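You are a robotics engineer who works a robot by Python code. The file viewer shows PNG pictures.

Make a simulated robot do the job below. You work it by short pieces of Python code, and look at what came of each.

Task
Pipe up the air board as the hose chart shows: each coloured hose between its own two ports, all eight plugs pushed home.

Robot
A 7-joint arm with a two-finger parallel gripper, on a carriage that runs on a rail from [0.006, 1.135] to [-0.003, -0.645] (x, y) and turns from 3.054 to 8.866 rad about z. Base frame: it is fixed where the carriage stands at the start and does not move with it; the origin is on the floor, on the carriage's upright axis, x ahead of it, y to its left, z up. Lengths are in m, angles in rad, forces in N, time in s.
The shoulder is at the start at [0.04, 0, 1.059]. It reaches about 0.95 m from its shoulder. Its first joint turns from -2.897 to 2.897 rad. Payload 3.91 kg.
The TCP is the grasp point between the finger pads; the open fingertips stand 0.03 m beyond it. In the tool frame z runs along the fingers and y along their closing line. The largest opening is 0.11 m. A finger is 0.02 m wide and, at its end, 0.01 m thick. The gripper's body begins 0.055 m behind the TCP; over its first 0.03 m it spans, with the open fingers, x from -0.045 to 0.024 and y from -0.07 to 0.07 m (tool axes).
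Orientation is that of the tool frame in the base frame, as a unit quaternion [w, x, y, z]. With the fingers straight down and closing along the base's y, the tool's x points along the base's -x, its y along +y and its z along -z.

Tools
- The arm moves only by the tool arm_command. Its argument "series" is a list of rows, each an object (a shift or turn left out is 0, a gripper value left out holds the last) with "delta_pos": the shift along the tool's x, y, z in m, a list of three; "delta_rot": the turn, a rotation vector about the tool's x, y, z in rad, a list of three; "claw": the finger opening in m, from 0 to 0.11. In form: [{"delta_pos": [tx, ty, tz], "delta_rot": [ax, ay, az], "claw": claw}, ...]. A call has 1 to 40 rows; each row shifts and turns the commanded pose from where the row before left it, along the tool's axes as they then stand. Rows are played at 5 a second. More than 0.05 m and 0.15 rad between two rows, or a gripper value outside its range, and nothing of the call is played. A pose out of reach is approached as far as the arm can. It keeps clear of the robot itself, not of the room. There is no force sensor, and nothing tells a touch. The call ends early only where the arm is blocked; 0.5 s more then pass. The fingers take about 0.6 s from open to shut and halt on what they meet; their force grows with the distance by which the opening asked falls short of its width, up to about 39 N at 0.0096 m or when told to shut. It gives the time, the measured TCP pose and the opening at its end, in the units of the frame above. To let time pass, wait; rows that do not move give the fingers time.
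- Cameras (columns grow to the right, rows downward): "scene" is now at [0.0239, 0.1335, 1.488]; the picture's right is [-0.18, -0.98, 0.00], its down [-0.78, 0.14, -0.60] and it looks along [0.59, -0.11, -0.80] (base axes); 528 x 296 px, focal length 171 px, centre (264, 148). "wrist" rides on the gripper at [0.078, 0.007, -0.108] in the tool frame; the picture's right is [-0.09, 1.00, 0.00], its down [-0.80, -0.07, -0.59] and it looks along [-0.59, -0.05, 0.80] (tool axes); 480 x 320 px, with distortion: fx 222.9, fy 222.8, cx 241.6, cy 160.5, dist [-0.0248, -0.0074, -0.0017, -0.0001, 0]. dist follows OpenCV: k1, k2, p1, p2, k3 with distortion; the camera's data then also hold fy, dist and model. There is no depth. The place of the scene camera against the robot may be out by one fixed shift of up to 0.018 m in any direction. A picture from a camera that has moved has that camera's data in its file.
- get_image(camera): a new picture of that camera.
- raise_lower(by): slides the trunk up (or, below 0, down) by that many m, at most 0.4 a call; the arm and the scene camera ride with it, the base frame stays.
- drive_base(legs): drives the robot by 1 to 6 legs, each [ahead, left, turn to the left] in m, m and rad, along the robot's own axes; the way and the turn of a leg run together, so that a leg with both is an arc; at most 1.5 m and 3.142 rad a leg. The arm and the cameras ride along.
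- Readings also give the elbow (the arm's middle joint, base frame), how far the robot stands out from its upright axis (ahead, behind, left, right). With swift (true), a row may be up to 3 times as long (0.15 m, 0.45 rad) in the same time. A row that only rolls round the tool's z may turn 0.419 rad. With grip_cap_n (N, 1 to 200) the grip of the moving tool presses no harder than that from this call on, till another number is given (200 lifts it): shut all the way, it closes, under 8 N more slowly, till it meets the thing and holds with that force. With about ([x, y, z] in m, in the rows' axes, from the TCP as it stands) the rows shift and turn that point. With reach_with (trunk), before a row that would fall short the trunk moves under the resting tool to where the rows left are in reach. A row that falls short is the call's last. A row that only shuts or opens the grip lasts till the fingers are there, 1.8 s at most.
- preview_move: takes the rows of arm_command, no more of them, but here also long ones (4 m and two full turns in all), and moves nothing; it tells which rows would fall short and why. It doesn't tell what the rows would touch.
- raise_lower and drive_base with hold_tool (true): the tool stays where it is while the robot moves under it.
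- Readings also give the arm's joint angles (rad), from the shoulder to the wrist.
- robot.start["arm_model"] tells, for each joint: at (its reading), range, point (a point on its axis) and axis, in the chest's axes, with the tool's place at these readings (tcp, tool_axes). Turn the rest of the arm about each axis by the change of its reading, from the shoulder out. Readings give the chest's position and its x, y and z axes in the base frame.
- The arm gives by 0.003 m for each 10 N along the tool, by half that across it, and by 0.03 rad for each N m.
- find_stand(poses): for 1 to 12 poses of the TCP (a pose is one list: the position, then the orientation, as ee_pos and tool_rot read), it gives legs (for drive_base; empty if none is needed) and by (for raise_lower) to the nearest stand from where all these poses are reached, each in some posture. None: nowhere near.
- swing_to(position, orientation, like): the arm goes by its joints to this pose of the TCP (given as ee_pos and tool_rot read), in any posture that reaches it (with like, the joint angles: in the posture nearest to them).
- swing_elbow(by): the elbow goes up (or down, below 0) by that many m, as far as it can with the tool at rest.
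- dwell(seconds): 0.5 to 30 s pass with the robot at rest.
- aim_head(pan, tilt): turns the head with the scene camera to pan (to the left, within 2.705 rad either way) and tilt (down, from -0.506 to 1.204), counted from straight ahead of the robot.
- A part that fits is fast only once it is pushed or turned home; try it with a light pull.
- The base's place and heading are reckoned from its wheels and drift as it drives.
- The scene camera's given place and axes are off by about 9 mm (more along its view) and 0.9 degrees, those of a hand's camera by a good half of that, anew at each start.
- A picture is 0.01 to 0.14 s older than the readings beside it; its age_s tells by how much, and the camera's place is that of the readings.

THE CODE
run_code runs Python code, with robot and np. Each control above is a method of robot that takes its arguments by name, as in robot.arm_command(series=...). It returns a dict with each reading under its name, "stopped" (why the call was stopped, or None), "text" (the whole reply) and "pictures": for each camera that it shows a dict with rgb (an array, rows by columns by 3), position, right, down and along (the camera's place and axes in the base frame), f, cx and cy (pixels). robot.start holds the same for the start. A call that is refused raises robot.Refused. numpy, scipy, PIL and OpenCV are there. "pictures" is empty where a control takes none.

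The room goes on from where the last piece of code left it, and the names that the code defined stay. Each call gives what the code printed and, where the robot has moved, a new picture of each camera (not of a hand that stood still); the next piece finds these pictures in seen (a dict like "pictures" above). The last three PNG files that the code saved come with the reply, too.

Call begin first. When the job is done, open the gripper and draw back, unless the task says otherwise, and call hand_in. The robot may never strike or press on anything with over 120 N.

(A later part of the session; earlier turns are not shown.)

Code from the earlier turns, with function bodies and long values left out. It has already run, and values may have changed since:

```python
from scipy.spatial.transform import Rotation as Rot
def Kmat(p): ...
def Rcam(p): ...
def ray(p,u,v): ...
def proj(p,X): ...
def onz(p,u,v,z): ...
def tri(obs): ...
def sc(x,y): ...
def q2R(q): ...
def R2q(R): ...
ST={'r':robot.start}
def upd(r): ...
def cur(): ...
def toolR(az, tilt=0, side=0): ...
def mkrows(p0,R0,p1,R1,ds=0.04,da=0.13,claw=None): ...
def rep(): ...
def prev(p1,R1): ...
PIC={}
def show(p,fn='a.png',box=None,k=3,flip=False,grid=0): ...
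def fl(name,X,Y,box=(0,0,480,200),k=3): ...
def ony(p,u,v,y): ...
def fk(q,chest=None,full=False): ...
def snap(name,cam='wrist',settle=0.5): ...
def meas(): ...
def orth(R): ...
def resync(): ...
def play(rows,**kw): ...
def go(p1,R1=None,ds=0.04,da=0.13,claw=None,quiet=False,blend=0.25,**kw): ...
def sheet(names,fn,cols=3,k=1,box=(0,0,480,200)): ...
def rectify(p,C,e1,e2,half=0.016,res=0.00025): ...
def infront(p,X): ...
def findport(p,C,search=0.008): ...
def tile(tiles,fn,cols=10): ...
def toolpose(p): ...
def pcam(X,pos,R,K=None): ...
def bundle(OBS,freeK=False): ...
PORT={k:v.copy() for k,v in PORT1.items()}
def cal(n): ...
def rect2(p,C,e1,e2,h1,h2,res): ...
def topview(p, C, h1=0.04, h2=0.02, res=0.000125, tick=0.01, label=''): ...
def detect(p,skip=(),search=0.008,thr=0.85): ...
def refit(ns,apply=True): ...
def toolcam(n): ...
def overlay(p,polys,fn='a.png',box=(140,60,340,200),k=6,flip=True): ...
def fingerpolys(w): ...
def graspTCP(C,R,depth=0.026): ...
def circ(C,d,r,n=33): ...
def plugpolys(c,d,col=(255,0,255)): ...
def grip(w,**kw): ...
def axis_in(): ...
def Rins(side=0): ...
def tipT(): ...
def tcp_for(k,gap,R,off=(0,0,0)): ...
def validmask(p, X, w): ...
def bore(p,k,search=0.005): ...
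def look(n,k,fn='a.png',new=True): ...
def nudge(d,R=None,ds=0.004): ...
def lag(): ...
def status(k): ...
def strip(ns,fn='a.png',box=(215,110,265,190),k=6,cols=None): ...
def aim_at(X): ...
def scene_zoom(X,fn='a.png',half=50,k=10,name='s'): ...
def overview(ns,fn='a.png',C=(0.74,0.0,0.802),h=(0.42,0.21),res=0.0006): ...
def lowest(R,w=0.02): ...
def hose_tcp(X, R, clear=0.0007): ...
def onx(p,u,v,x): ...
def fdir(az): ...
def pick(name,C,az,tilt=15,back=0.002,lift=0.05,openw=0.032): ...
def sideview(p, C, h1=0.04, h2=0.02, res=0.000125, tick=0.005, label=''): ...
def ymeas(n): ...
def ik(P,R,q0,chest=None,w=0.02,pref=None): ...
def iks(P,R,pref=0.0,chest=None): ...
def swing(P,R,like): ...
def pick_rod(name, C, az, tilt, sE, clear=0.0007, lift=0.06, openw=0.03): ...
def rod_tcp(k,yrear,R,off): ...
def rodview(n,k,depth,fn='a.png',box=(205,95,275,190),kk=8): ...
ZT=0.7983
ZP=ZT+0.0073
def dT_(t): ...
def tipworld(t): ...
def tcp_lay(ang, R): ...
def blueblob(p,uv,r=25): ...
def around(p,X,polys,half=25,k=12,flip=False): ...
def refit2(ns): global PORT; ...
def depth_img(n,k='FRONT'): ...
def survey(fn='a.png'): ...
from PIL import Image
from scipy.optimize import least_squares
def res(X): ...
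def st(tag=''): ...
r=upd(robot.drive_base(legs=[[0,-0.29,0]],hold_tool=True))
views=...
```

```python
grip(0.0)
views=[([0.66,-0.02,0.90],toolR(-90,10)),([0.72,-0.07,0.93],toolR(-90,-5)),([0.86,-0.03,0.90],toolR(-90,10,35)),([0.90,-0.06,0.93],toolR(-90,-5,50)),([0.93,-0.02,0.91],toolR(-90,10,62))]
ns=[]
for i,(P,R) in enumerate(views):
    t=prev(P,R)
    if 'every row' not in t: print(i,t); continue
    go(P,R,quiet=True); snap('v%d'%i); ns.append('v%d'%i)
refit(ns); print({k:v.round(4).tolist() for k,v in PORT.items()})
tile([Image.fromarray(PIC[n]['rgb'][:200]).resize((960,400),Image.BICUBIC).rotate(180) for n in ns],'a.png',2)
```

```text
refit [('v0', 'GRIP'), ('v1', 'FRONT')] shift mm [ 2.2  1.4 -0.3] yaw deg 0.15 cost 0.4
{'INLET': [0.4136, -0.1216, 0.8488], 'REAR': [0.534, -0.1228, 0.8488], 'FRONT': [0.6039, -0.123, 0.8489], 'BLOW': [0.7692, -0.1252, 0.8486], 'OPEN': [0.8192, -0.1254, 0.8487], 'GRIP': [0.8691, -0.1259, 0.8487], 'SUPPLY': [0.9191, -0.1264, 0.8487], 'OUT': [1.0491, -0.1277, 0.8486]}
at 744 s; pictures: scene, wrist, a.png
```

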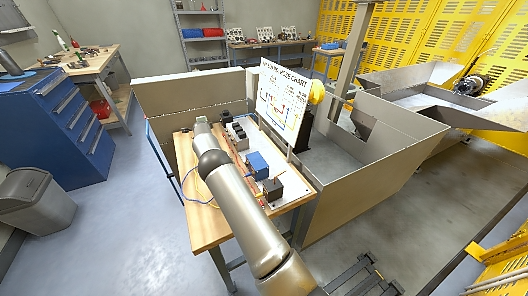

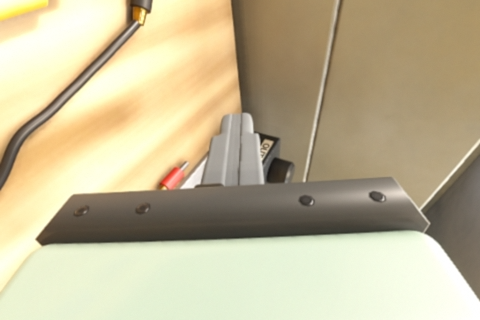

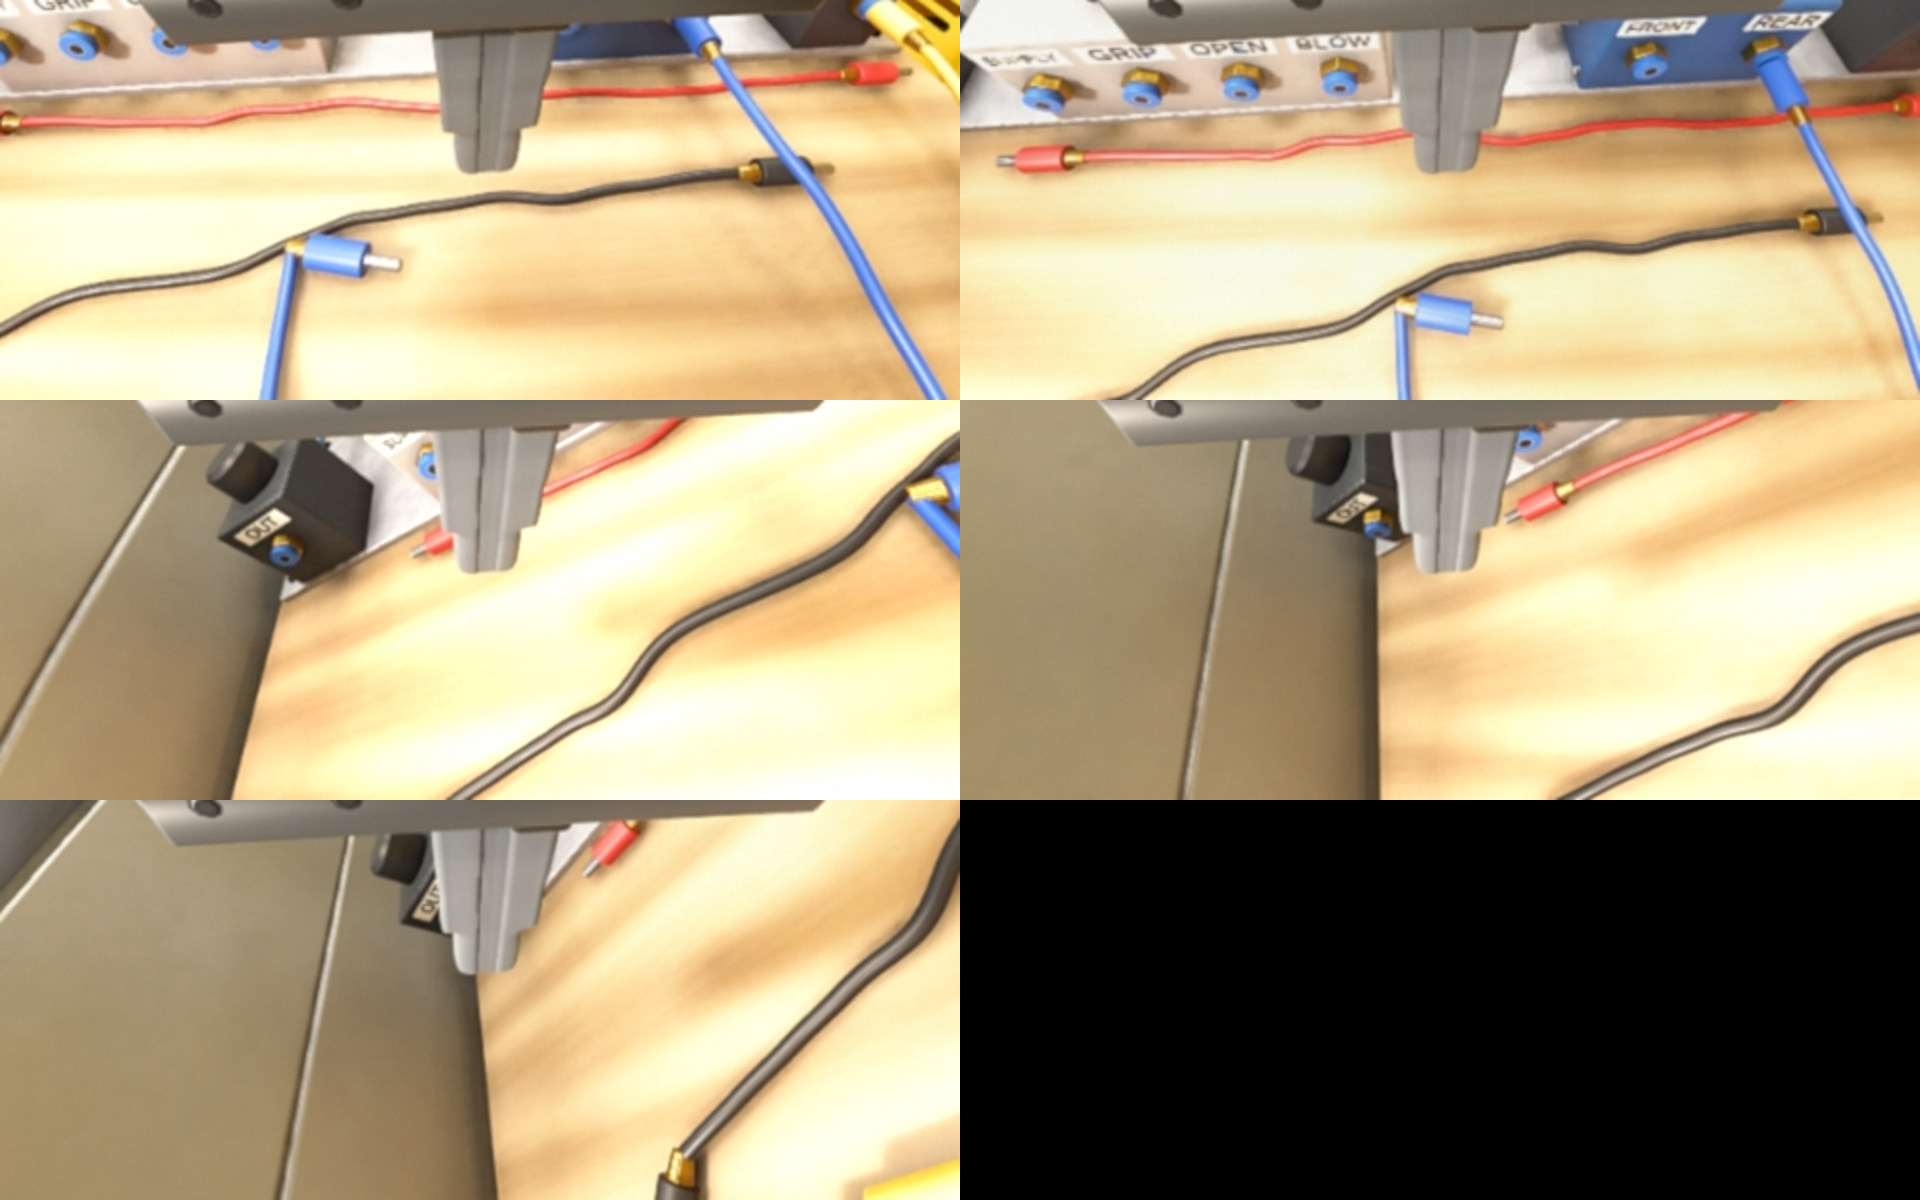

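```python
print(ST['r']['joint angles'])
overview(['v2','v3','v4'],'a.png',C=(0.95,0.01,0.802),h=(0.11,0.06),res=0.0002)
R=toolR(195,-60); P=np.array([0.89,0.005,0.87])
print(R.round(2)); print(prev(P+[0,0,0.06],R)); print([q.round(2).tolist() for q in iks(P,R)])
```

```text
[-0.204, 1.161, -0.384, 0.792, -0.237, 0.18, 2.136]
[[ 0.48  0.26  0.84]
 [ 0.13 -0.97  0.22]
 [ 0.87  0.   -0.5 ]]
every row is in reach
[[0.01, 1.06, -0.0, 1.05, -1.6, -0.24, -1.68], [0.01, 1.06, 0.0, 1.05, 1.54, 0.24, 1.46], [0.26, 1.11, 0.52, 1.05, 2.84, -0.05, -0.23]]
at 744 s; pictures: scene, wrist, a.png
```

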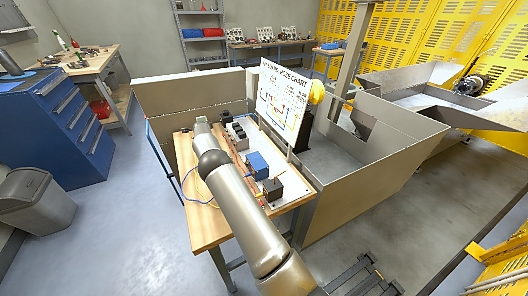

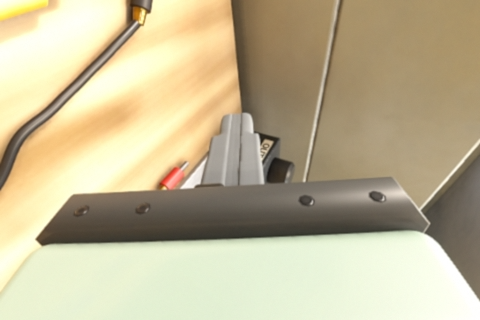

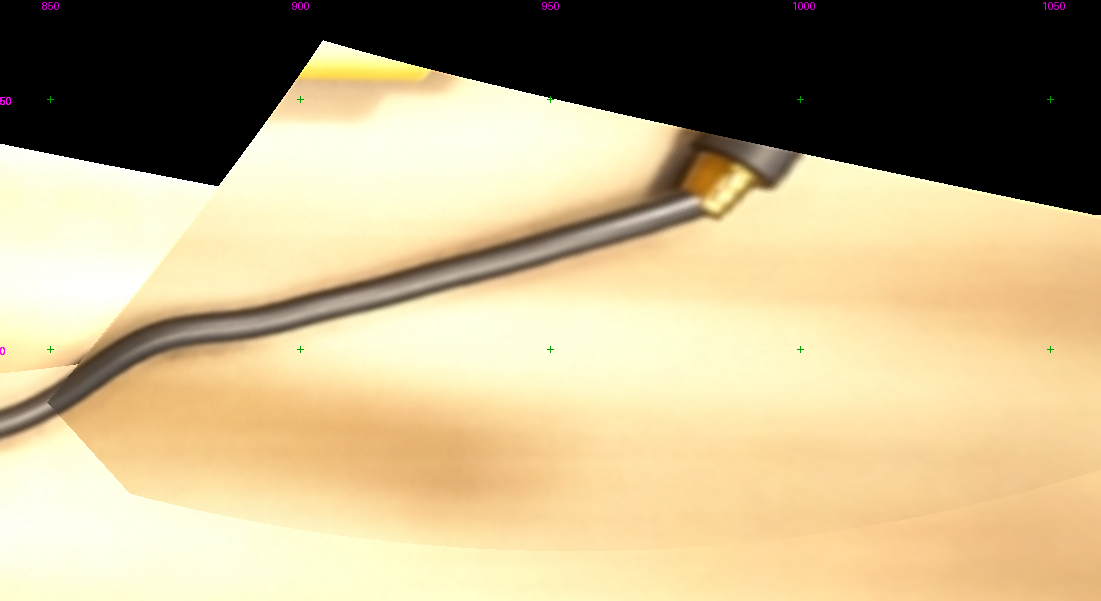

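```python
R=toolR(195,-60)
go([0.88,0.0,0.94],None,quiet=True)
print(prev([0.88,0.0,0.93],R))
go([0.88,0.0,0.93],R,da=0.1,claw=0.025); print(ST['r']['joint angles'])
J0=np.array([0.980,0.029]); fh=fdir(15)
X=np.r_[J0,ZT]-0.054*fh
T=hose_tcp(X,R,0.0005); print(T)
go(T+[0,0,0.025],R,ds=0.02); snap('k0'); print(ST['r']['joint angles'], ST['r']['chest position'], ST['r']['elbow'])
p=cal('k0'); topview(p,[0.96,0.025,0.802],0.07,0.04,0.00015).save('a.png')
```

```text
every row is in reach
go err mm [0.2 0.8 0.9] deg [ 0.07  0.19 -0.07]
[0.23, 0.981, 0.419, 1.089, 0.234, 0.122, 2.492]
[0.9076 0.0096 0.8225]
go err mm [ 0.8 -0.   0.8] deg [-0.05  0.22  0.05]
[0.19, 1.189, 0.433, 0.913, 0.234, 0.096, 2.426] [-0.0001, -0.0324, 0.9686] [0.4013, -0.0827, 1.0797]
at 750 s; pictures: scene, wrist, a.png
```

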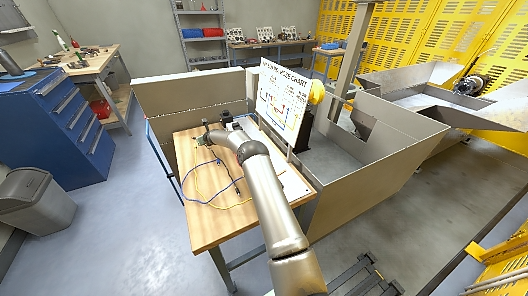

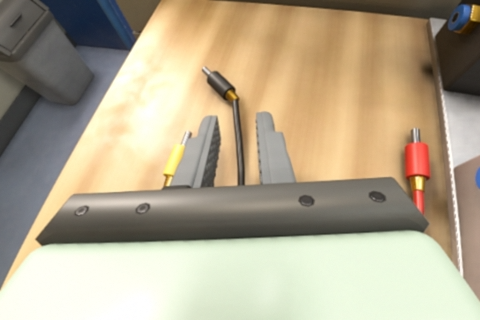

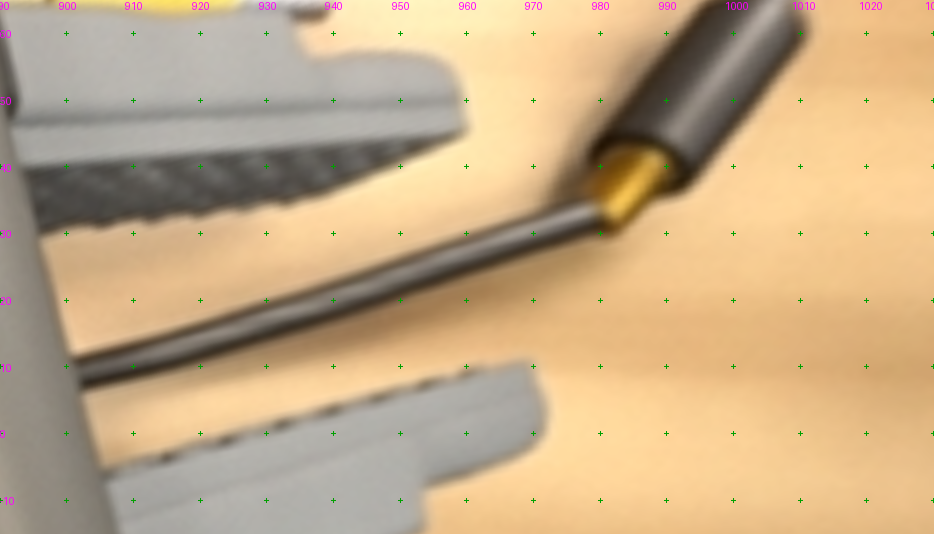

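```python
R=toolR(196.5,-60); J0=np.array([0.980,0.0325]); fh=fdir(16.5)
T=hose_tcp(np.r_[J0,ZT]-0.054*fh,R,0.0006)
go(T+[0,0,0.008],R,ds=0.01,claw=0.02); go(T,R,ds=0.004); snap('k1'); st()
grip(0.0); snap('k2'); st()
nudge([0,0,0.02],ds=0.005); snap('k3'); st()
nudge([0,0,0.045],ds=0.01); snap('k4',settle=1.0); st()
tile([show(PIC['k%d'%i],'c.png',box=(190,30,280,160),k=5,grid=10) for i in range(1,5)],'a.png',4)
aim_at([0.95,-0.03,0.85]); scene_zoom(cur()[0]+np.array([0.05,0,-0.02]),'b.png',half=25,k=14,name='s2')
```

```text
go err mm [ 0.6 -0.2  0.7] deg [ 0.1  -0.38 -0.05]
go err mm [0.3 0.9 0.5] deg [ 0.1  -0.34 -0.01]
 p [0.9084 0.0121 0.8231] lag mm [0.3 0.7 0.4] rot [ 0.08 -0.26 -0.01] w 0.02
 p [0.909  0.0119 0.8238] lag mm [0.8 0.5 1.1] rot [-0.03  0.13  0.03] w 0.0045
 p [0.9082 0.0116 0.8439] lag mm [0.  0.2 1.2] rot [-0.1   0.09 -0.05] w 0.0045
 p [0.91   0.0106 0.8872] lag mm [ 1.8 -0.9 -0.5] rot [-0.04  0.13  0.05] w 0.0045
at 763 s; pictures: scene, wrist, c.png, a.png, b.png
```

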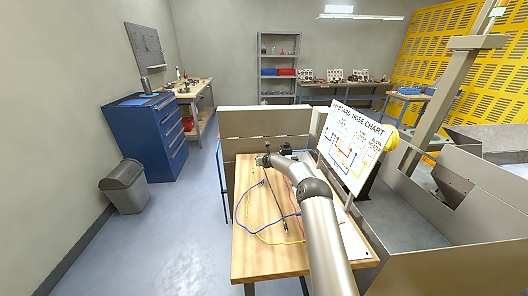

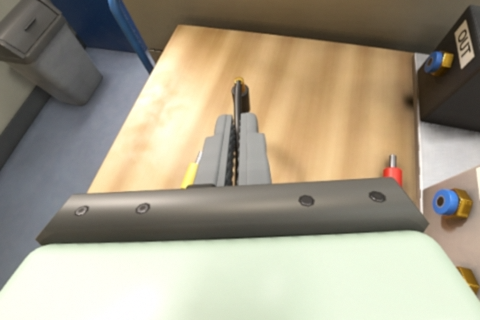

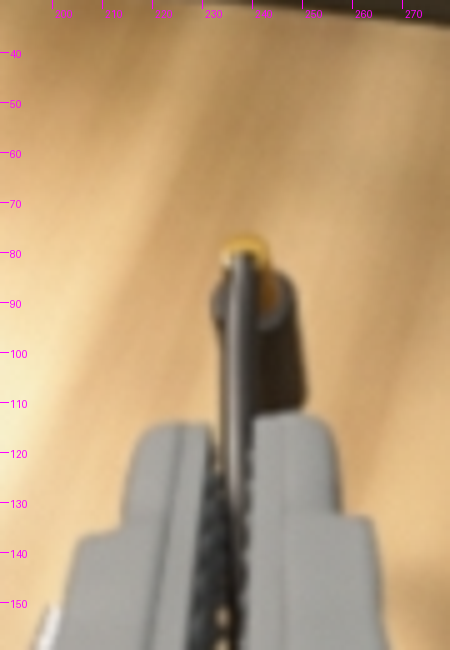

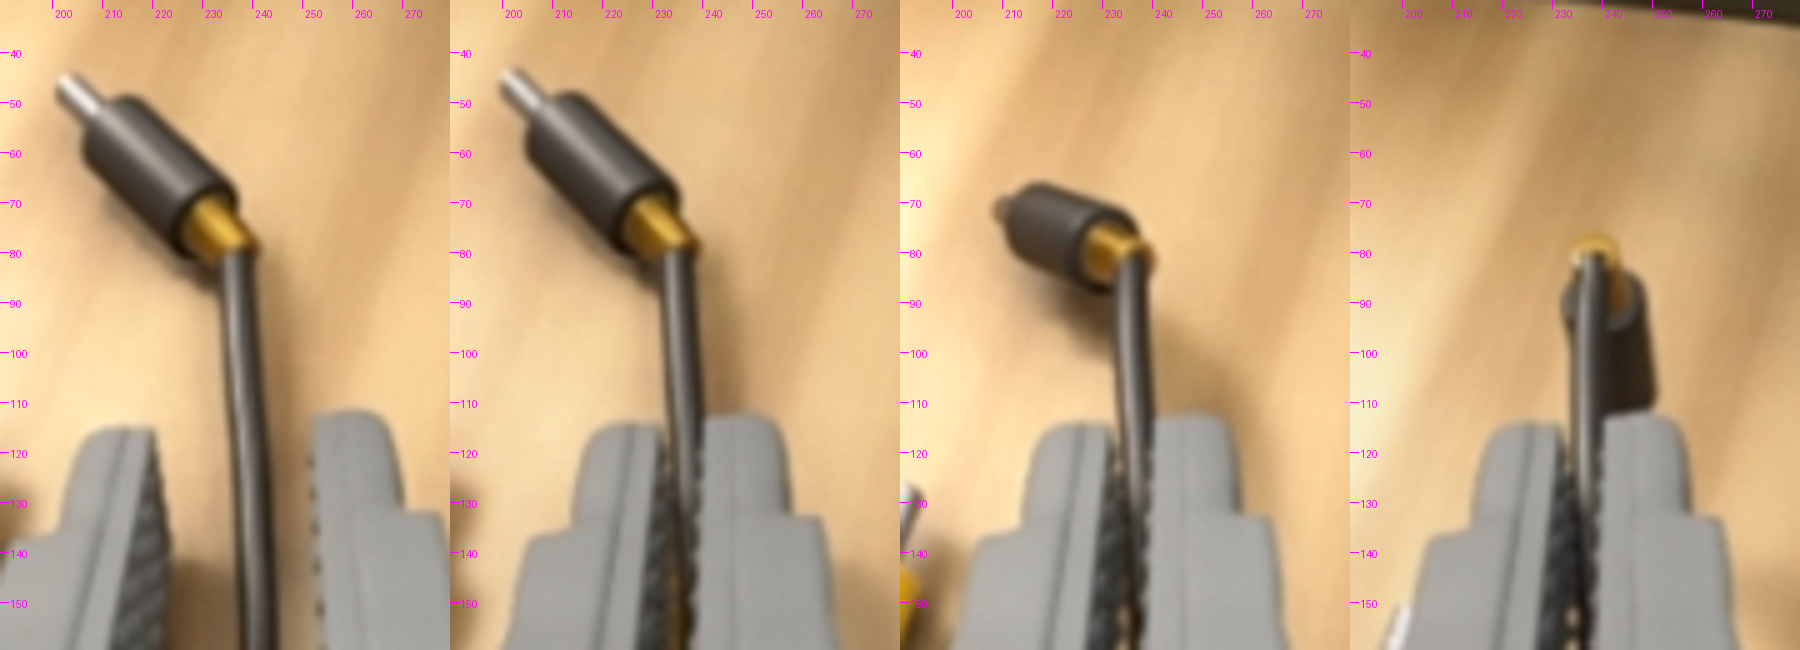

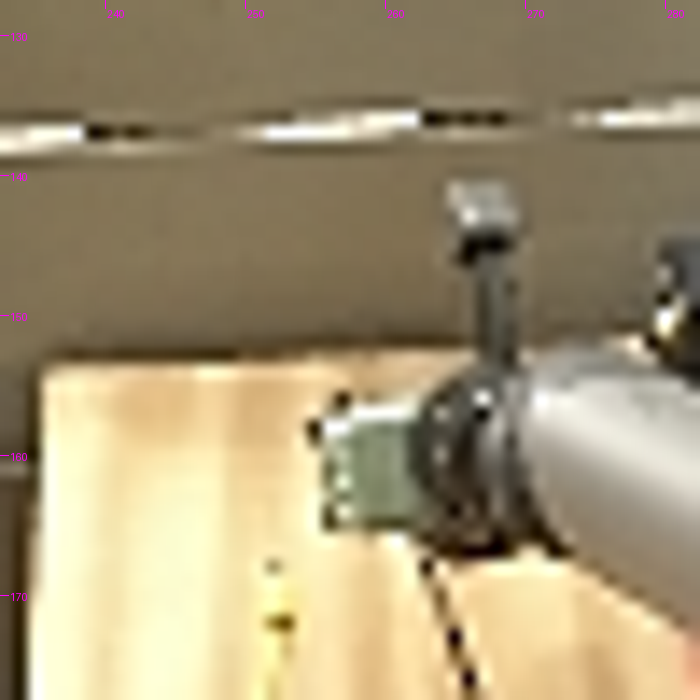

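```python
p=cal('k2'); X=onz(p,237.0,78.5,ZP); JT=p['Rt'].T@(X-p['t']); print('J0 world',X,'tool',JT)
p4=cal('k4'); J=p4['t']+p4['Rt']@JT; print(proj(p4,J))
o,r_=ray(toolcam('k4'),238.4,79.3); s_=(JT-o)@r_; JT=o+s_*r_; print('JT',JT)
J=p4['t']+p4['Rt']@JT; d=np.array([0,0,-1.])
tile([overlay(p,plugpolys(X+0.023*fdir(52),fdir(52)),None,box=(190,30,280,130),k=8,flip=False),overlay(p4,plugpolys(J+0.023*d,d),None,box=(190,30,280,130),k=8,flip=False)],'a.png',2)
O=PORT['OUT']
def poseJ(J,psi,tau,roll=0):
    R=toolR(180-psi,-(90-tau)); R=R@Rot.from_rotvec([0,0,np.radians(roll)]).as_matrix()
    return np.array(J)-R@JT,R
def bodypts(T,R):
    P=[[x,y,z] for x in(-0.024,0.024) for y in(-0.056,0.056) for z in(-0.055,-0.085)]+[[-0.045,y,z] for y in(-0.022,0.022) for z in(-0.055,-0.10)]
    return T+np.array(P)@R.T
def rep_pose(J,psi,tau,roll=0):
    T,R=poseJ(J,psi,tau,roll); W=T-0.205*R[:,2]; B=bodypts(T,R)
    S=np.array(ST['r']['chest position'])+[0.04,0,0]
    i=np.argmin(B[:,1])
    print('psi',psi,'tau',tau,'T',T.round(4),'wrist',W.round(3),'dist',np.linalg.norm(W-S).round(4),'min y corner',B[i].round(3),'min z',B[:,2].min().round(3))
for a in ((12,20),(8,20),(12,25)): rep_pose(O+[0,-0.008,0.062],*a)
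for a in ((12,10),(12,15),(15,15),(12,20),(15,20)): rep_pose(O+[0,0.036,0],*a)
```

```text
J0 world [0.9797 0.0322 0.8056] tool [0.021  0.0006 0.0727]
[[237.   78.5]]
JT [0.0204 0.0016 0.0726]
psi 12 tau 20 T [ 0.9759 -0.1185  0.9163] wrist [ 0.787 -0.078  0.986] dist 0.7492 min y corner [ 0.922 -0.164  0.958] min z 0.893
psi 8 tau 20 T [ 0.9749 -0.1236  0.9163] wrist [ 0.784 -0.097  0.986] dist 0.7472 min y corner [ 0.924 -0.173  0.958] min z 0.893
psi 12 tau 25 T [ 0.9767 -0.1186  0.9228] wrist [ 0.795 -0.08   1.009] dist 0.7577 min y corner [ 0.926 -0.165  0.968] min z 0.905
psi 12 tau 10 T [ 0.9761 -0.0745  0.8412] wrist [ 0.779 -0.033  0.877] dist 0.7444 min y corner [ 0.916 -0.119  0.874] min z 0.806
psi 12 tau 15 T [ 0.9757 -0.0744  0.8477] wrist [ 0.782 -0.033  0.901] dist 0.7452 min y corner [ 0.918 -0.119  0.885] min z 0.819
psi 15 tau 15 T [ 0.9767 -0.0706  0.8477] wrist [ 0.785 -0.019  0.901] dist 0.7487 min y corner [ 0.917 -0.113  0.885] min z 0.819
psi 12 tau 20 T [ 0.9759 -0.0745  0.8543] wrist [ 0.787 -0.034  0.924] dist 0.7489 min y corner [ 0.922 -0.12   0.896] min z 0.831
psi 15 tau 20 T [ 0.9769 -0.0707  0.8543] wrist [ 0.791 -0.021  0.924] dist 0.7523 min y corner [ 0.92  -0.114  0.896] min z 0.831
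at 763 s; pictures: a.png
```

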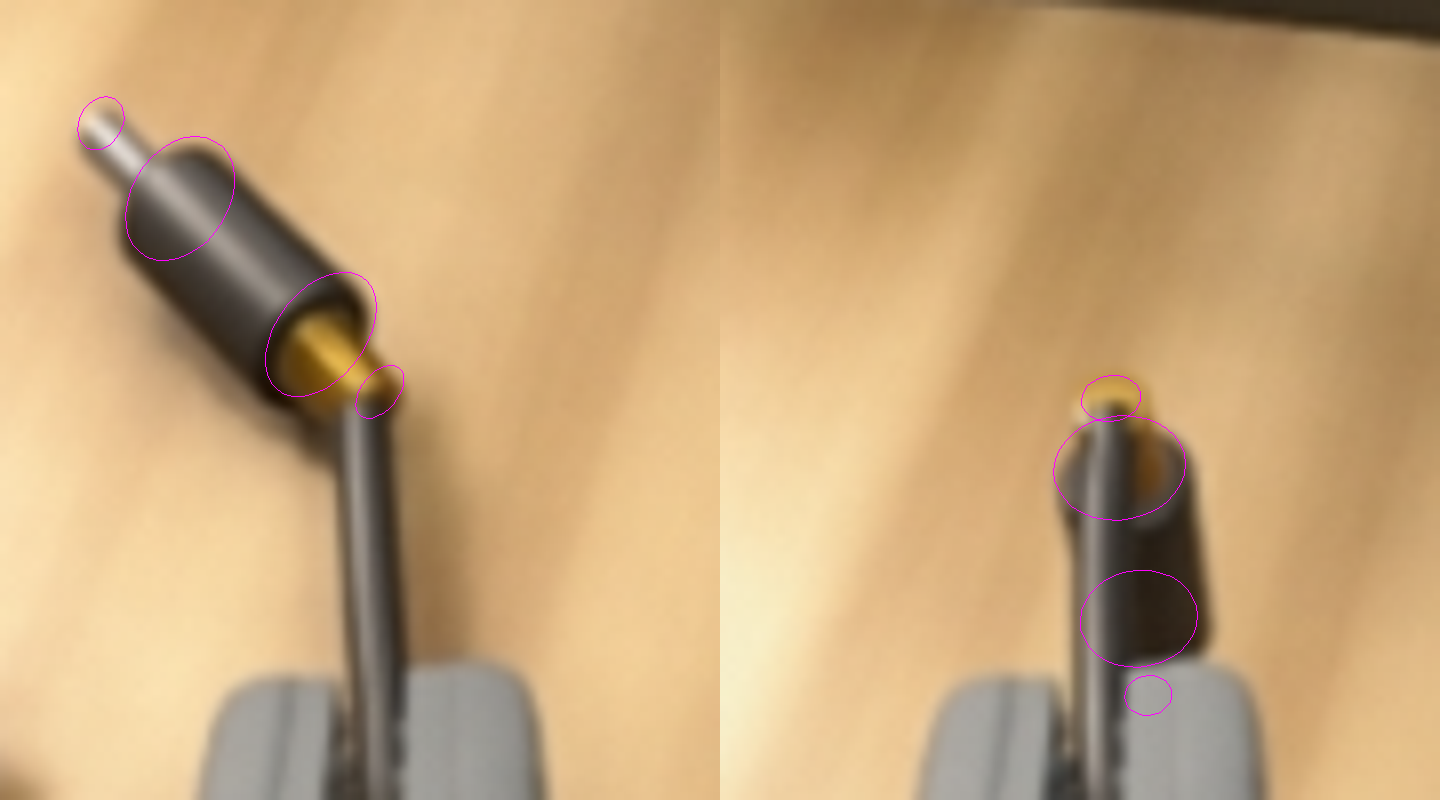

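```python
yf=PORT['GRIP'][1]-0.0165
Jt=np.array([0.894,yf+0.02,0.876])
T,R=poseJ(Jt,30,22); rep_pose(Jt+[0,-0.03,0],30,22)
T0,R0=poseJ([0.93,-0.05,0.885],10,25)
print(prev(T0,R0),prev(T,R))
go(T0,R0,ds=0.02,da=0.08); go(T,R,ds=0.01,da=0.06); snap('t0',settle=1.5); st(); print(ST['r']['joint angles'])
for i,dy in enumerate((0.010,0.005,0.003,0.003,0.003)):
    nudge([0,-dy,0],ds=0.003); snap('t%d'%(i+1)); st(i+1)
tile([show(PIC['t%d'%i],'c.png',box=(215,55,275,150),k=5,grid=10) for i in range(6)],'a.png',6)
```

```text
psi 30 tau 22 T [ 0.8299 -0.1135  0.8843] wrist [ 0.665 -0.019  0.961] dist 0.6256 min y corner [ 0.766 -0.141  0.927] min z 0.863
every row is in reach every row is in reach
go err mm [ 1.3  1.  -0.4] deg [-0.26  0.06 -0.18]
go err mm [-0.7 -0.2  0.5] deg [-0.14  0.11  0.  ]
 p [ 0.8297 -0.0834  0.8855] lag mm [-0.1  0.2  1. ] rot [-0.12  0.01  0.05] w 0.0044
[-0.243, 0.951, -0.293, 1.344, 1.276, -0.452, 2.377]
1 p [ 0.8304 -0.0929  0.8835] lag mm [ 0.7  0.7 -0.9] rot [-0.13  0.16  0.1 ] w 0.0044
2 p [ 0.8301 -0.0973  0.8849] lag mm [0.3 1.3 0.5] rot [-0.15  0.09  0.11] w 0.0044
3 p [ 0.8294 -0.1005  0.8842] lag mm [-0.3  1.1 -0.3] rot [-0.11  0.08  0.11] w 0.0044
4 p [ 0.8291 -0.1038  0.8847] lag mm [-0.7  0.8  0.2] rot [-0.05  0.05  0.15] w 0.0045
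5 p [ 0.8285 -0.1085  0.8843] lag mm [-1.2 -0.9 -0.1] rot [-0.11  0.08  0.07] w 0.0045
at 778 s; pictures: scene, wrist, c.png, a.png
```

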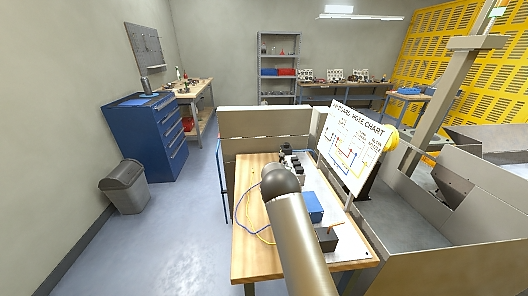

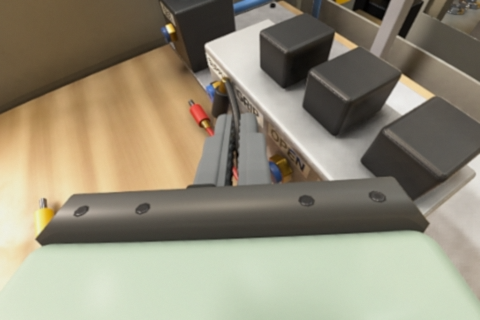

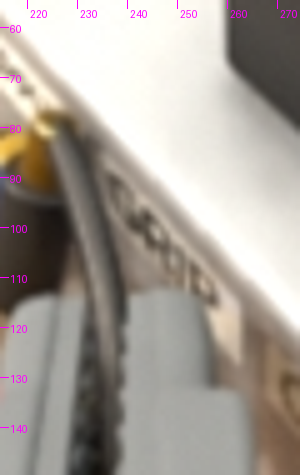

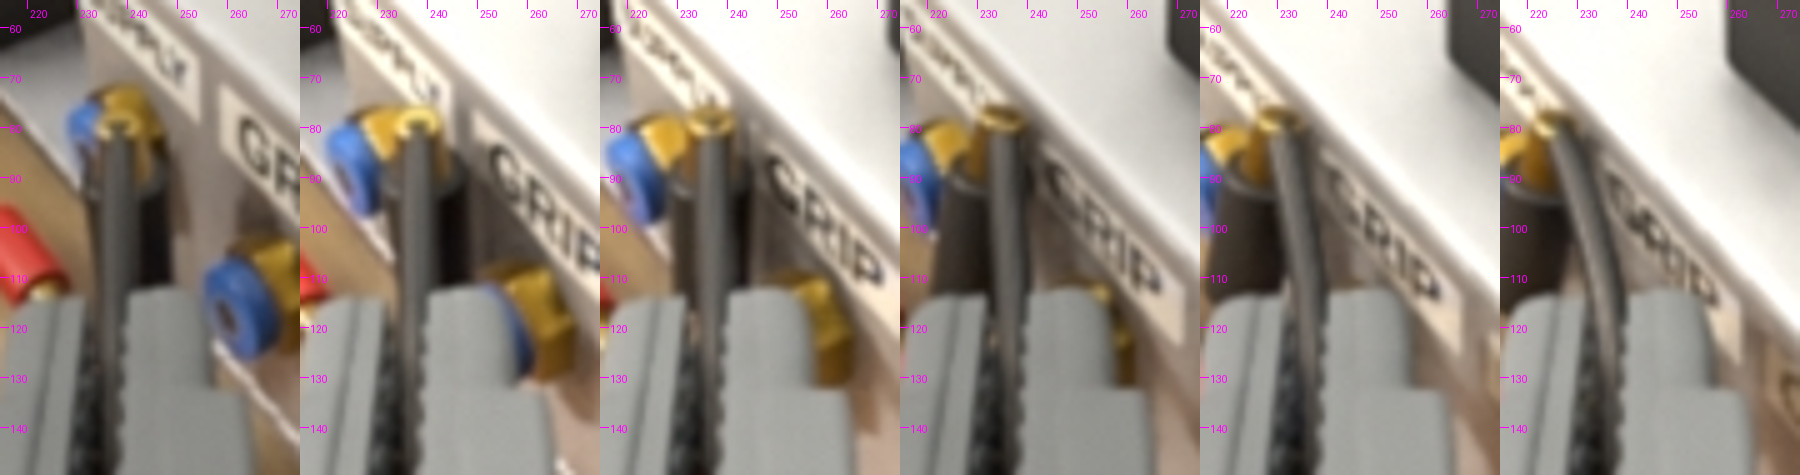

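```python
nudge([0,0.02,0],ds=0.005); snap('t6',settle=1.0)
print(ST['r']['chest position'])
O=PORT['OUT']
T,R=poseJ([1.00,-0.08,0.915],10,17); print(prev(T,R)); go(T,R,ds=0.02,da=0.06); snap('u0',settle=1.5); print(ST['r']['joint angles'],ST['r']['chest position'],ST['r']['elbow'])
T,R=poseJ([1.035,-0.09,0.92],8,14); print(prev(T,R)); go(T,R,ds=0.01,da=0.06); snap('u1',settle=1.5); print(ST['r']['joint angles'],ST['r']['chest position'],ST['r']['elbow'])
tile([show(PIC[n],'c.png',box=(200,40,340,160),k=4,grid=10) for n in ('t6','u0','u1')],'a.png',3)
```

```text
[-0.0001, -0.0322, 0.9694]
every row is in reach
go err mm [-0.4 -2.5  0.4] deg [0.17 0.11 0.14]
[-0.026, 1.098, -0.07, 0.953, 0.71, -0.218, 2.557] [-0.0001, -0.0322, 0.9694] [0.3934, -0.0219, 1.1093]
every row is in reach
go err mm [ 0.2 -1.3 -0.1] deg [-0.3  -0.17 -0.16]
[-0.005, 1.25, -0.105, 0.674, 0.75, -0.133, 2.517] [-0.0001, -0.0322, 0.9694] [0.4132, -0.0267, 1.0527]
at 790 s; pictures: scene, wrist, c.png, a.png
```

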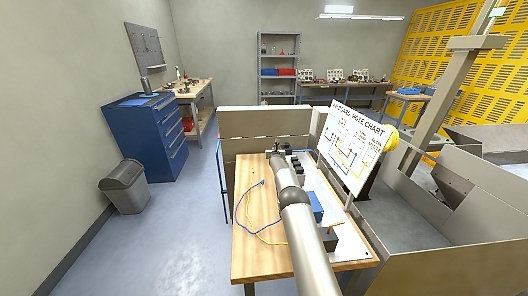

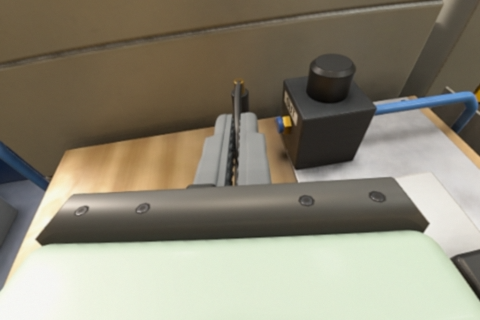

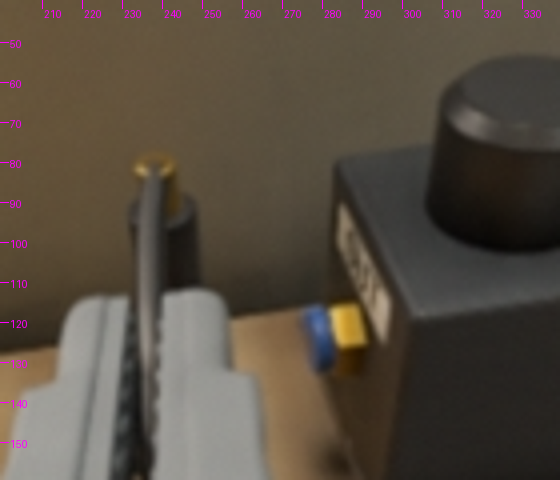

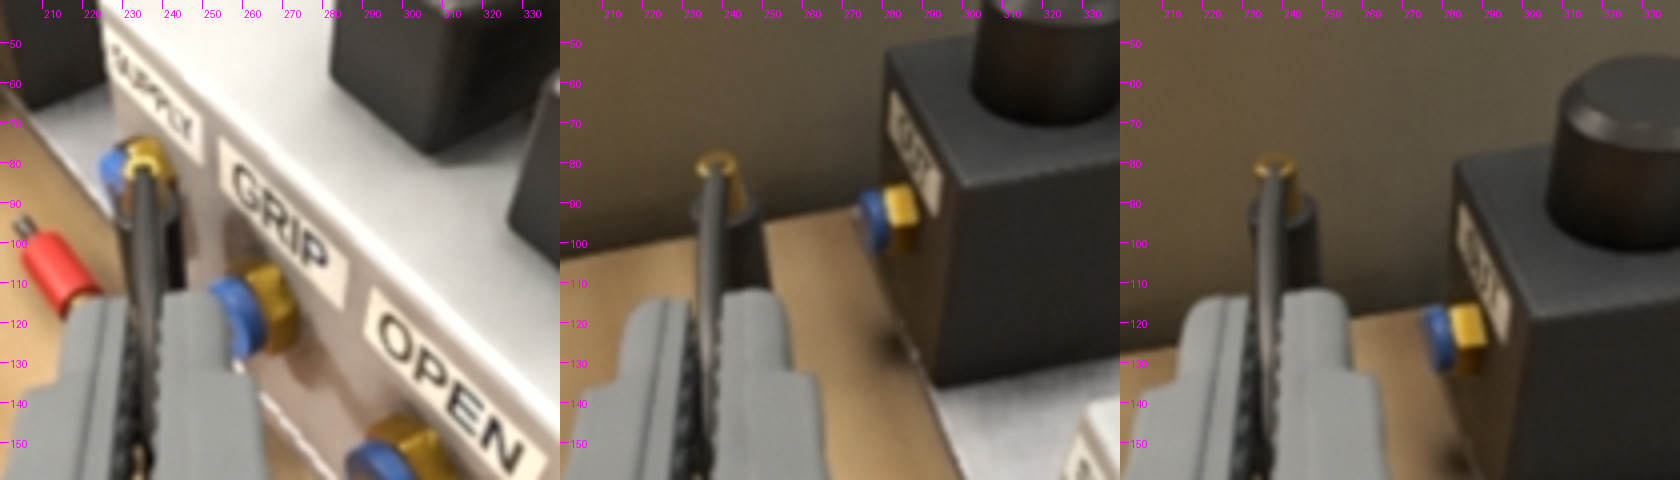

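```python
T,R=poseJ([1.035,-0.05,0.90],10,12); go(T,R,ds=0.015,da=0.06); snap('u2',settle=1.5)
T,R=poseJ([1.035,-0.03,0.865],11,12); print(prev(T,R)); go(T,R,ds=0.015,da=0.06); snap('u3',settle=1.5); print(ST['r']['joint angles'],ST['r']['chest position'],ST['r']['elbow'])
def portpolys(O,col=(0,255,0)):
    a=axis_in(); return [(circ(O,a,0.0037),col),(circ(O,a,0.0080),col),(circ(O+a*0.0165,a,0.0095),col)]
def zoomO(n,polys=None,half=20,k=10,C=None):
    p=cal(n); u,v=proj(p,PORT['OUT'] if C is None else C)[0]; u=int(u);v=int(v)
    return overlay(p,portpolys(PORT['OUT']) if polys is None else polys,None,box=(u-half,v-half,u+half,v+half),k=k,flip=False)
ns=['k4','u0','u1','u2','u3','v2']
tile([zoomO(n,[],half=15) for n in ns]+[zoomO(n,half=15) for n in ns],'a.png',6)
```

```text
go err mm [ 0.1 -1.  -0.4] deg [-0.05  0.34 -0.14]
every row is in reach
go err mm [ 1.3 -0.2 -0.2] deg [-0.09 -0.19  0.33]
[-0.157, 1.395, -0.307, 0.579, 1.107, -0.234, 2.409] [-0.0001, -0.0322, 0.9695] [0.4145, 0.0201, 0.9993]
at 799 s; pictures: scene, wrist, a.png
```

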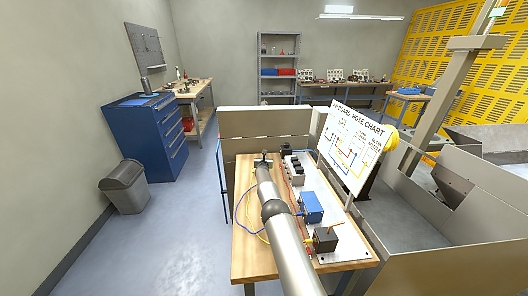

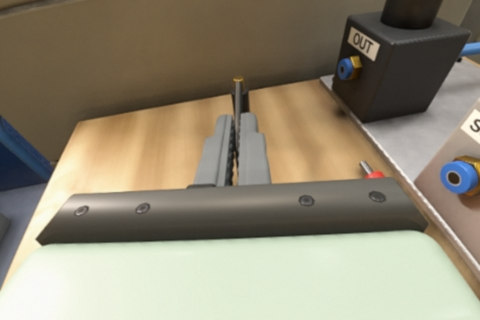

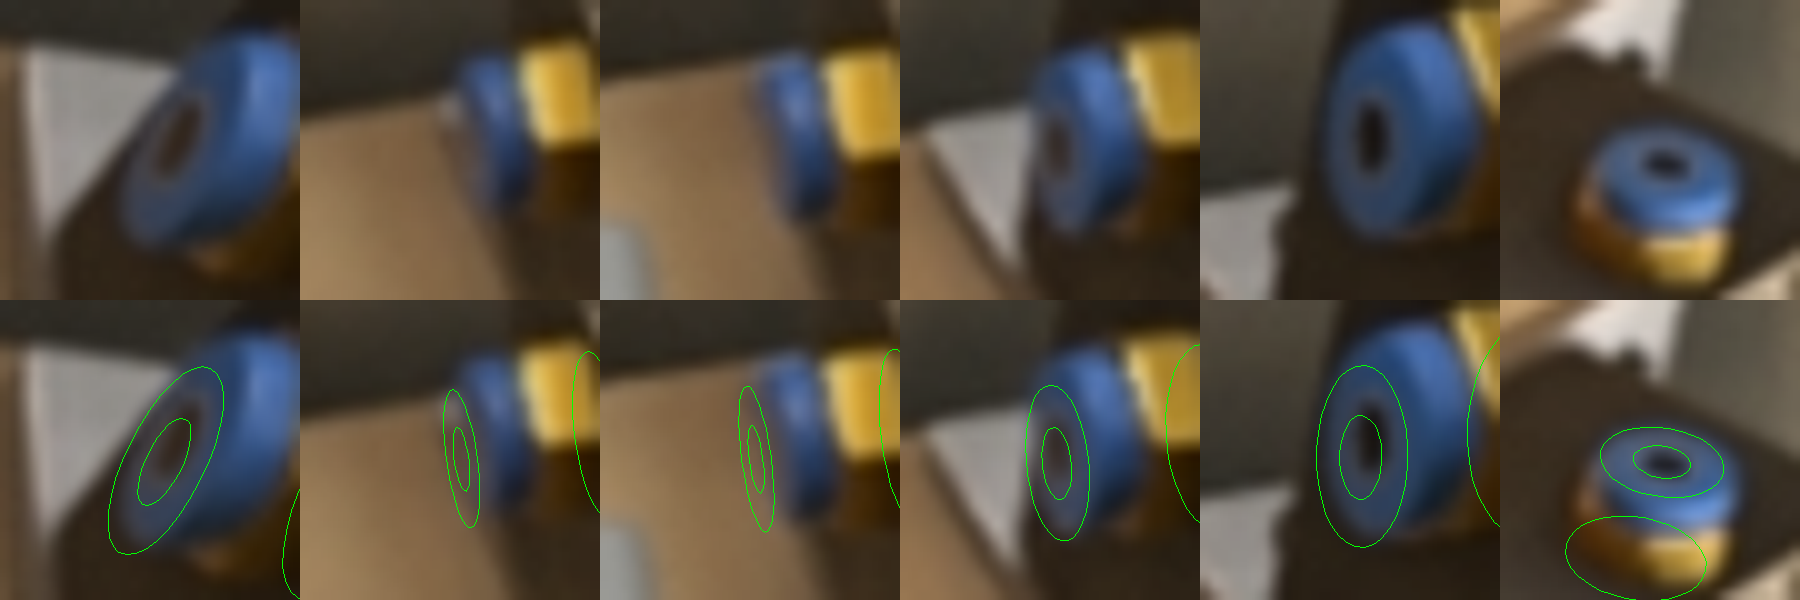

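```python
def pix(n,x,y,half=15,k=10,C=None):
    p=cal(n); u,v=proj(p,PORT['OUT'] if C is None else C)[0]; return np.array([int(u)-half+x/k-0.5,int(v)-half+y/k-0.5])
obs={'k4':pix('k4',180,143),'u2':pix('u2',158,148),'u3':pix('u3',173,135),'v2':pix('v2',166,163)}
def triO(obs,X0):
    r=least_squares(lambda X: np.concatenate([proj(cal(n),X)[0]-uv for n,uv in obs.items()]),X0,x_scale=0.001); return r.x,r.fun.round(2)
print(triO(obs,PORT['OUT']))
print(triO({k:v for k,v in obs.items() if k!='v2'},PORT['OUT']))
for n,uv in obs.items(): print(n,ony(cal(n),*uv,-0.1290).round(4), onz(cal(n),*uv,0.8487).round(4), cal(n)['position'].round(3))
for k in ('SUPPLY',):
    for n in ('u3','k4','t0','t6'):
        d=findport(cal(n),PORT[k]); print(n,k,None if d is None else (((d['X']-PORT[k])*1000).round(1),round(d['ncc'],2)))
```

```text
(array([ 1.0497, -0.1283,  0.8501]), array([ 0.07,  0.25,  0.37, -0.04, -0.61,  0.36,  0.69,  0.53]))
(array([ 1.0474, -0.1268,  0.852 ]), array([-0.  ,  0.26,  0.24, -0.06, -0.31, -0.21]))
k4 [ 1.0513 -0.129   0.849 ] [ 1.0517 -0.1292  0.8487] [ 0.857 -0.016  1.006]
u2 [ 1.0518 -0.129   0.8485] [ 1.0515 -0.1288  0.8487] [ 0.869 -0.03   0.991]
u3 [ 1.05   -0.129   0.8502] [ 1.0526 -0.1307  0.8487] [ 0.87  -0.008  0.955]
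v2 [ 1.0509 -0.129   0.8482] [ 1.0501 -0.1283  0.8487] [0.814 0.064 0.985]
u3 SUPPLY (array([0.1, 0. , 2.2]), 0.99)
k4 SUPPLY None
t0 SUPPLY (array([-6.3,  0. ,  3.7]), 0.56)
t6 SUPPLY None
at 799 s; pictures: none, as the robot has not moved
```

```python
PORT['OUT']=np.array([1.0507,-0.1290,0.8492]); O=PORT['OUT']
p=cal('t5')
print('valve top corners',onz(p,205,43,0.885).round(4),onz(p,268,18,0.885).round(4), 'edge',onz(p,310,170,0.885).round(4))
print('sol3 bottom',onz(p,260,68,0.885).round(4),onz(p,288,89,0.885).round(4))
b=onz(p,288,89,0.885); print('top by y',ony(p,293,55,b[1]).round(4))
print('sol2 bottom',onz(p,303,106,0.885).round(4),onz(p,340,136,0.885).round(4))
p=cal('u1'); print('reg top front corners',ony(p,283,79,-0.1455).round(4),ony(p,302,117,-0.1455).round(4))
show(PIC['t5'],'a.png',box=(180,0,480,200),k=5,grid=20)
show(PIC['s'],'b.png',box=(235,100,300,165),k=12,grid=10)
```

```text
valve top corners [ 0.9417 -0.1431  0.885 ] [ 0.9412 -0.2094  0.885 ] edge [ 0.7945 -0.1358  0.885 ]
sol3 bottom [ 0.8838 -0.1623  0.885 ] [ 0.8527 -0.1651  0.885 ]
top by y [ 0.852  -0.1651  0.9114]
sol2 bottom [ 0.8341 -0.1632  0.885 ] [ 0.8026 -0.1653  0.885 ]
reg top front corners [ 1.0886 -0.1455  0.88  ] [ 1.0236 -0.1455  0.8787]
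at 799 s; pictures: a.png, b.png
```

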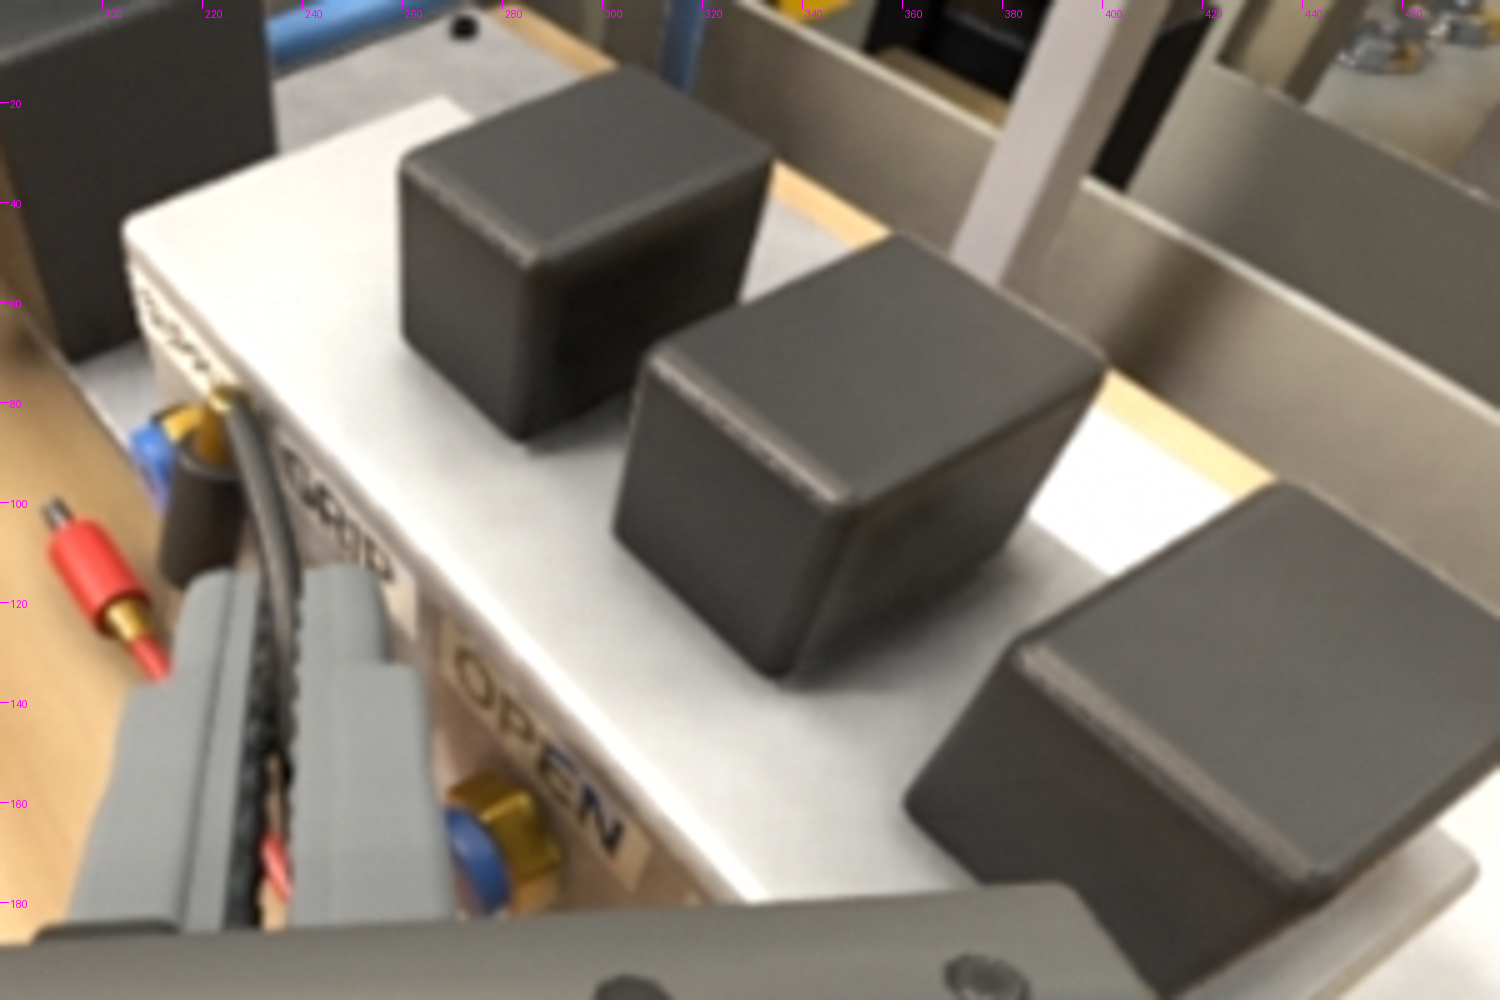

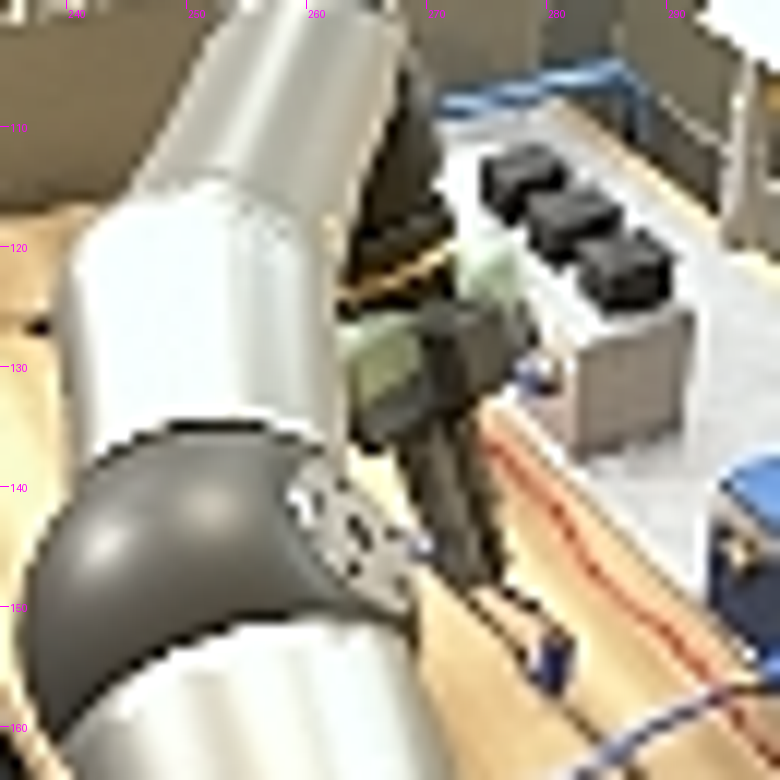

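```python
T,R=poseJ([1.02,-0.06,0.90],10,14); go(T,R,ds=0.015,da=0.06)
r=upd(robot.drive_base(legs=[[0,-0.03,0]],hold_tool=True)); print(r.get('stopped'))
r=upd(robot.raise_lower(by=-0.02,hold_tool=True)); print(r['text']); resync()
T,R=poseJ([1.035,-0.05,0.90],10,12); go(T,R,ds=0.015,da=0.06); snap('u4',settle=1.0)
T,R=poseJ([1.04,-0.06,0.868],9,14); go(T,R,ds=0.015,da=0.06); snap('u5',settle=1.0); print(ST['r']['joint angles'],ST['r']['chest position'],ST['r']['elbow'])
T,R=poseJ([1.04,-0.10,0.92],10,14); go(T,R,ds=0.015,da=0.06); snap('u6',settle=1.0); print(ST['r']['joint angles'],ST['r']['chest position'],ST['r']['elbow'])
def portpolys(O,col=(0,255,0)):
    a=axis_in(); return [(circ(O,a,0.0037),col),(circ(O,a,0.0085),col),(circ(O+a*0.006,a,0.0092),col)]
ns=['u4','u5','u6']
tile([zoomO(n,[],half=15,k=14) for n in ns]+[zoomO(n,half=15,k=14) for n in ns],'a.png',3)
```

```text
go err mm [-0.7 -0.6 -1.4] deg [ 0.28 -0.27 -0.08]
None
time_s: 804.2
ee_pos: [0.946, -0.0403, 0.8982]
tool_rot: [0.051, 0.784, -0.07, 0.615]
grip_width: 0.0045
joint angles: [-0.175, 1.208, -0.286, 0.791, 0.991, -0.202, 2.487]
elbow: [0.4025, -0.0023, 1.0537]
trunk travel left (down, up): [-0.395, 0.195]
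robot x, y, heading: [0.0013, -0.0641, 0.006]
stands out: [0.98, 0.209, 1.408, 0.795]
chest position: [-0.0008, -0.0625, 0.9504]
chest axes: [[1.0, 0.0088, 0.0], [-0.0088, 1.0, 0.0], [0.0, 0.0, 1.0]]
head pan, tilt: [-0.14, 0.529]
go err mm [ 0.9 -0.2  0.9] deg [-0.27  0.03 -0.09]
go err mm [0.4 1.3 1.4] deg [ 0.05 -0.19  0.11]
[-0.159, 1.367, -0.372, 0.553, 1.396, -0.131, 2.162] [-0.0007, -0.0625, 0.9505] [0.4158, -0.0128, 0.9928]
go err mm [-1.   0.6  0.4] deg [ 0.25 -0.19  0.09]
[-0.091, 1.272, -0.283, 0.59, 1.587, -0.105, 1.866] [-0.0007, -0.0625, 0.9505] [0.413, -0.0326, 1.0293]
at 815 s; pictures: scene, wrist, a.png
```

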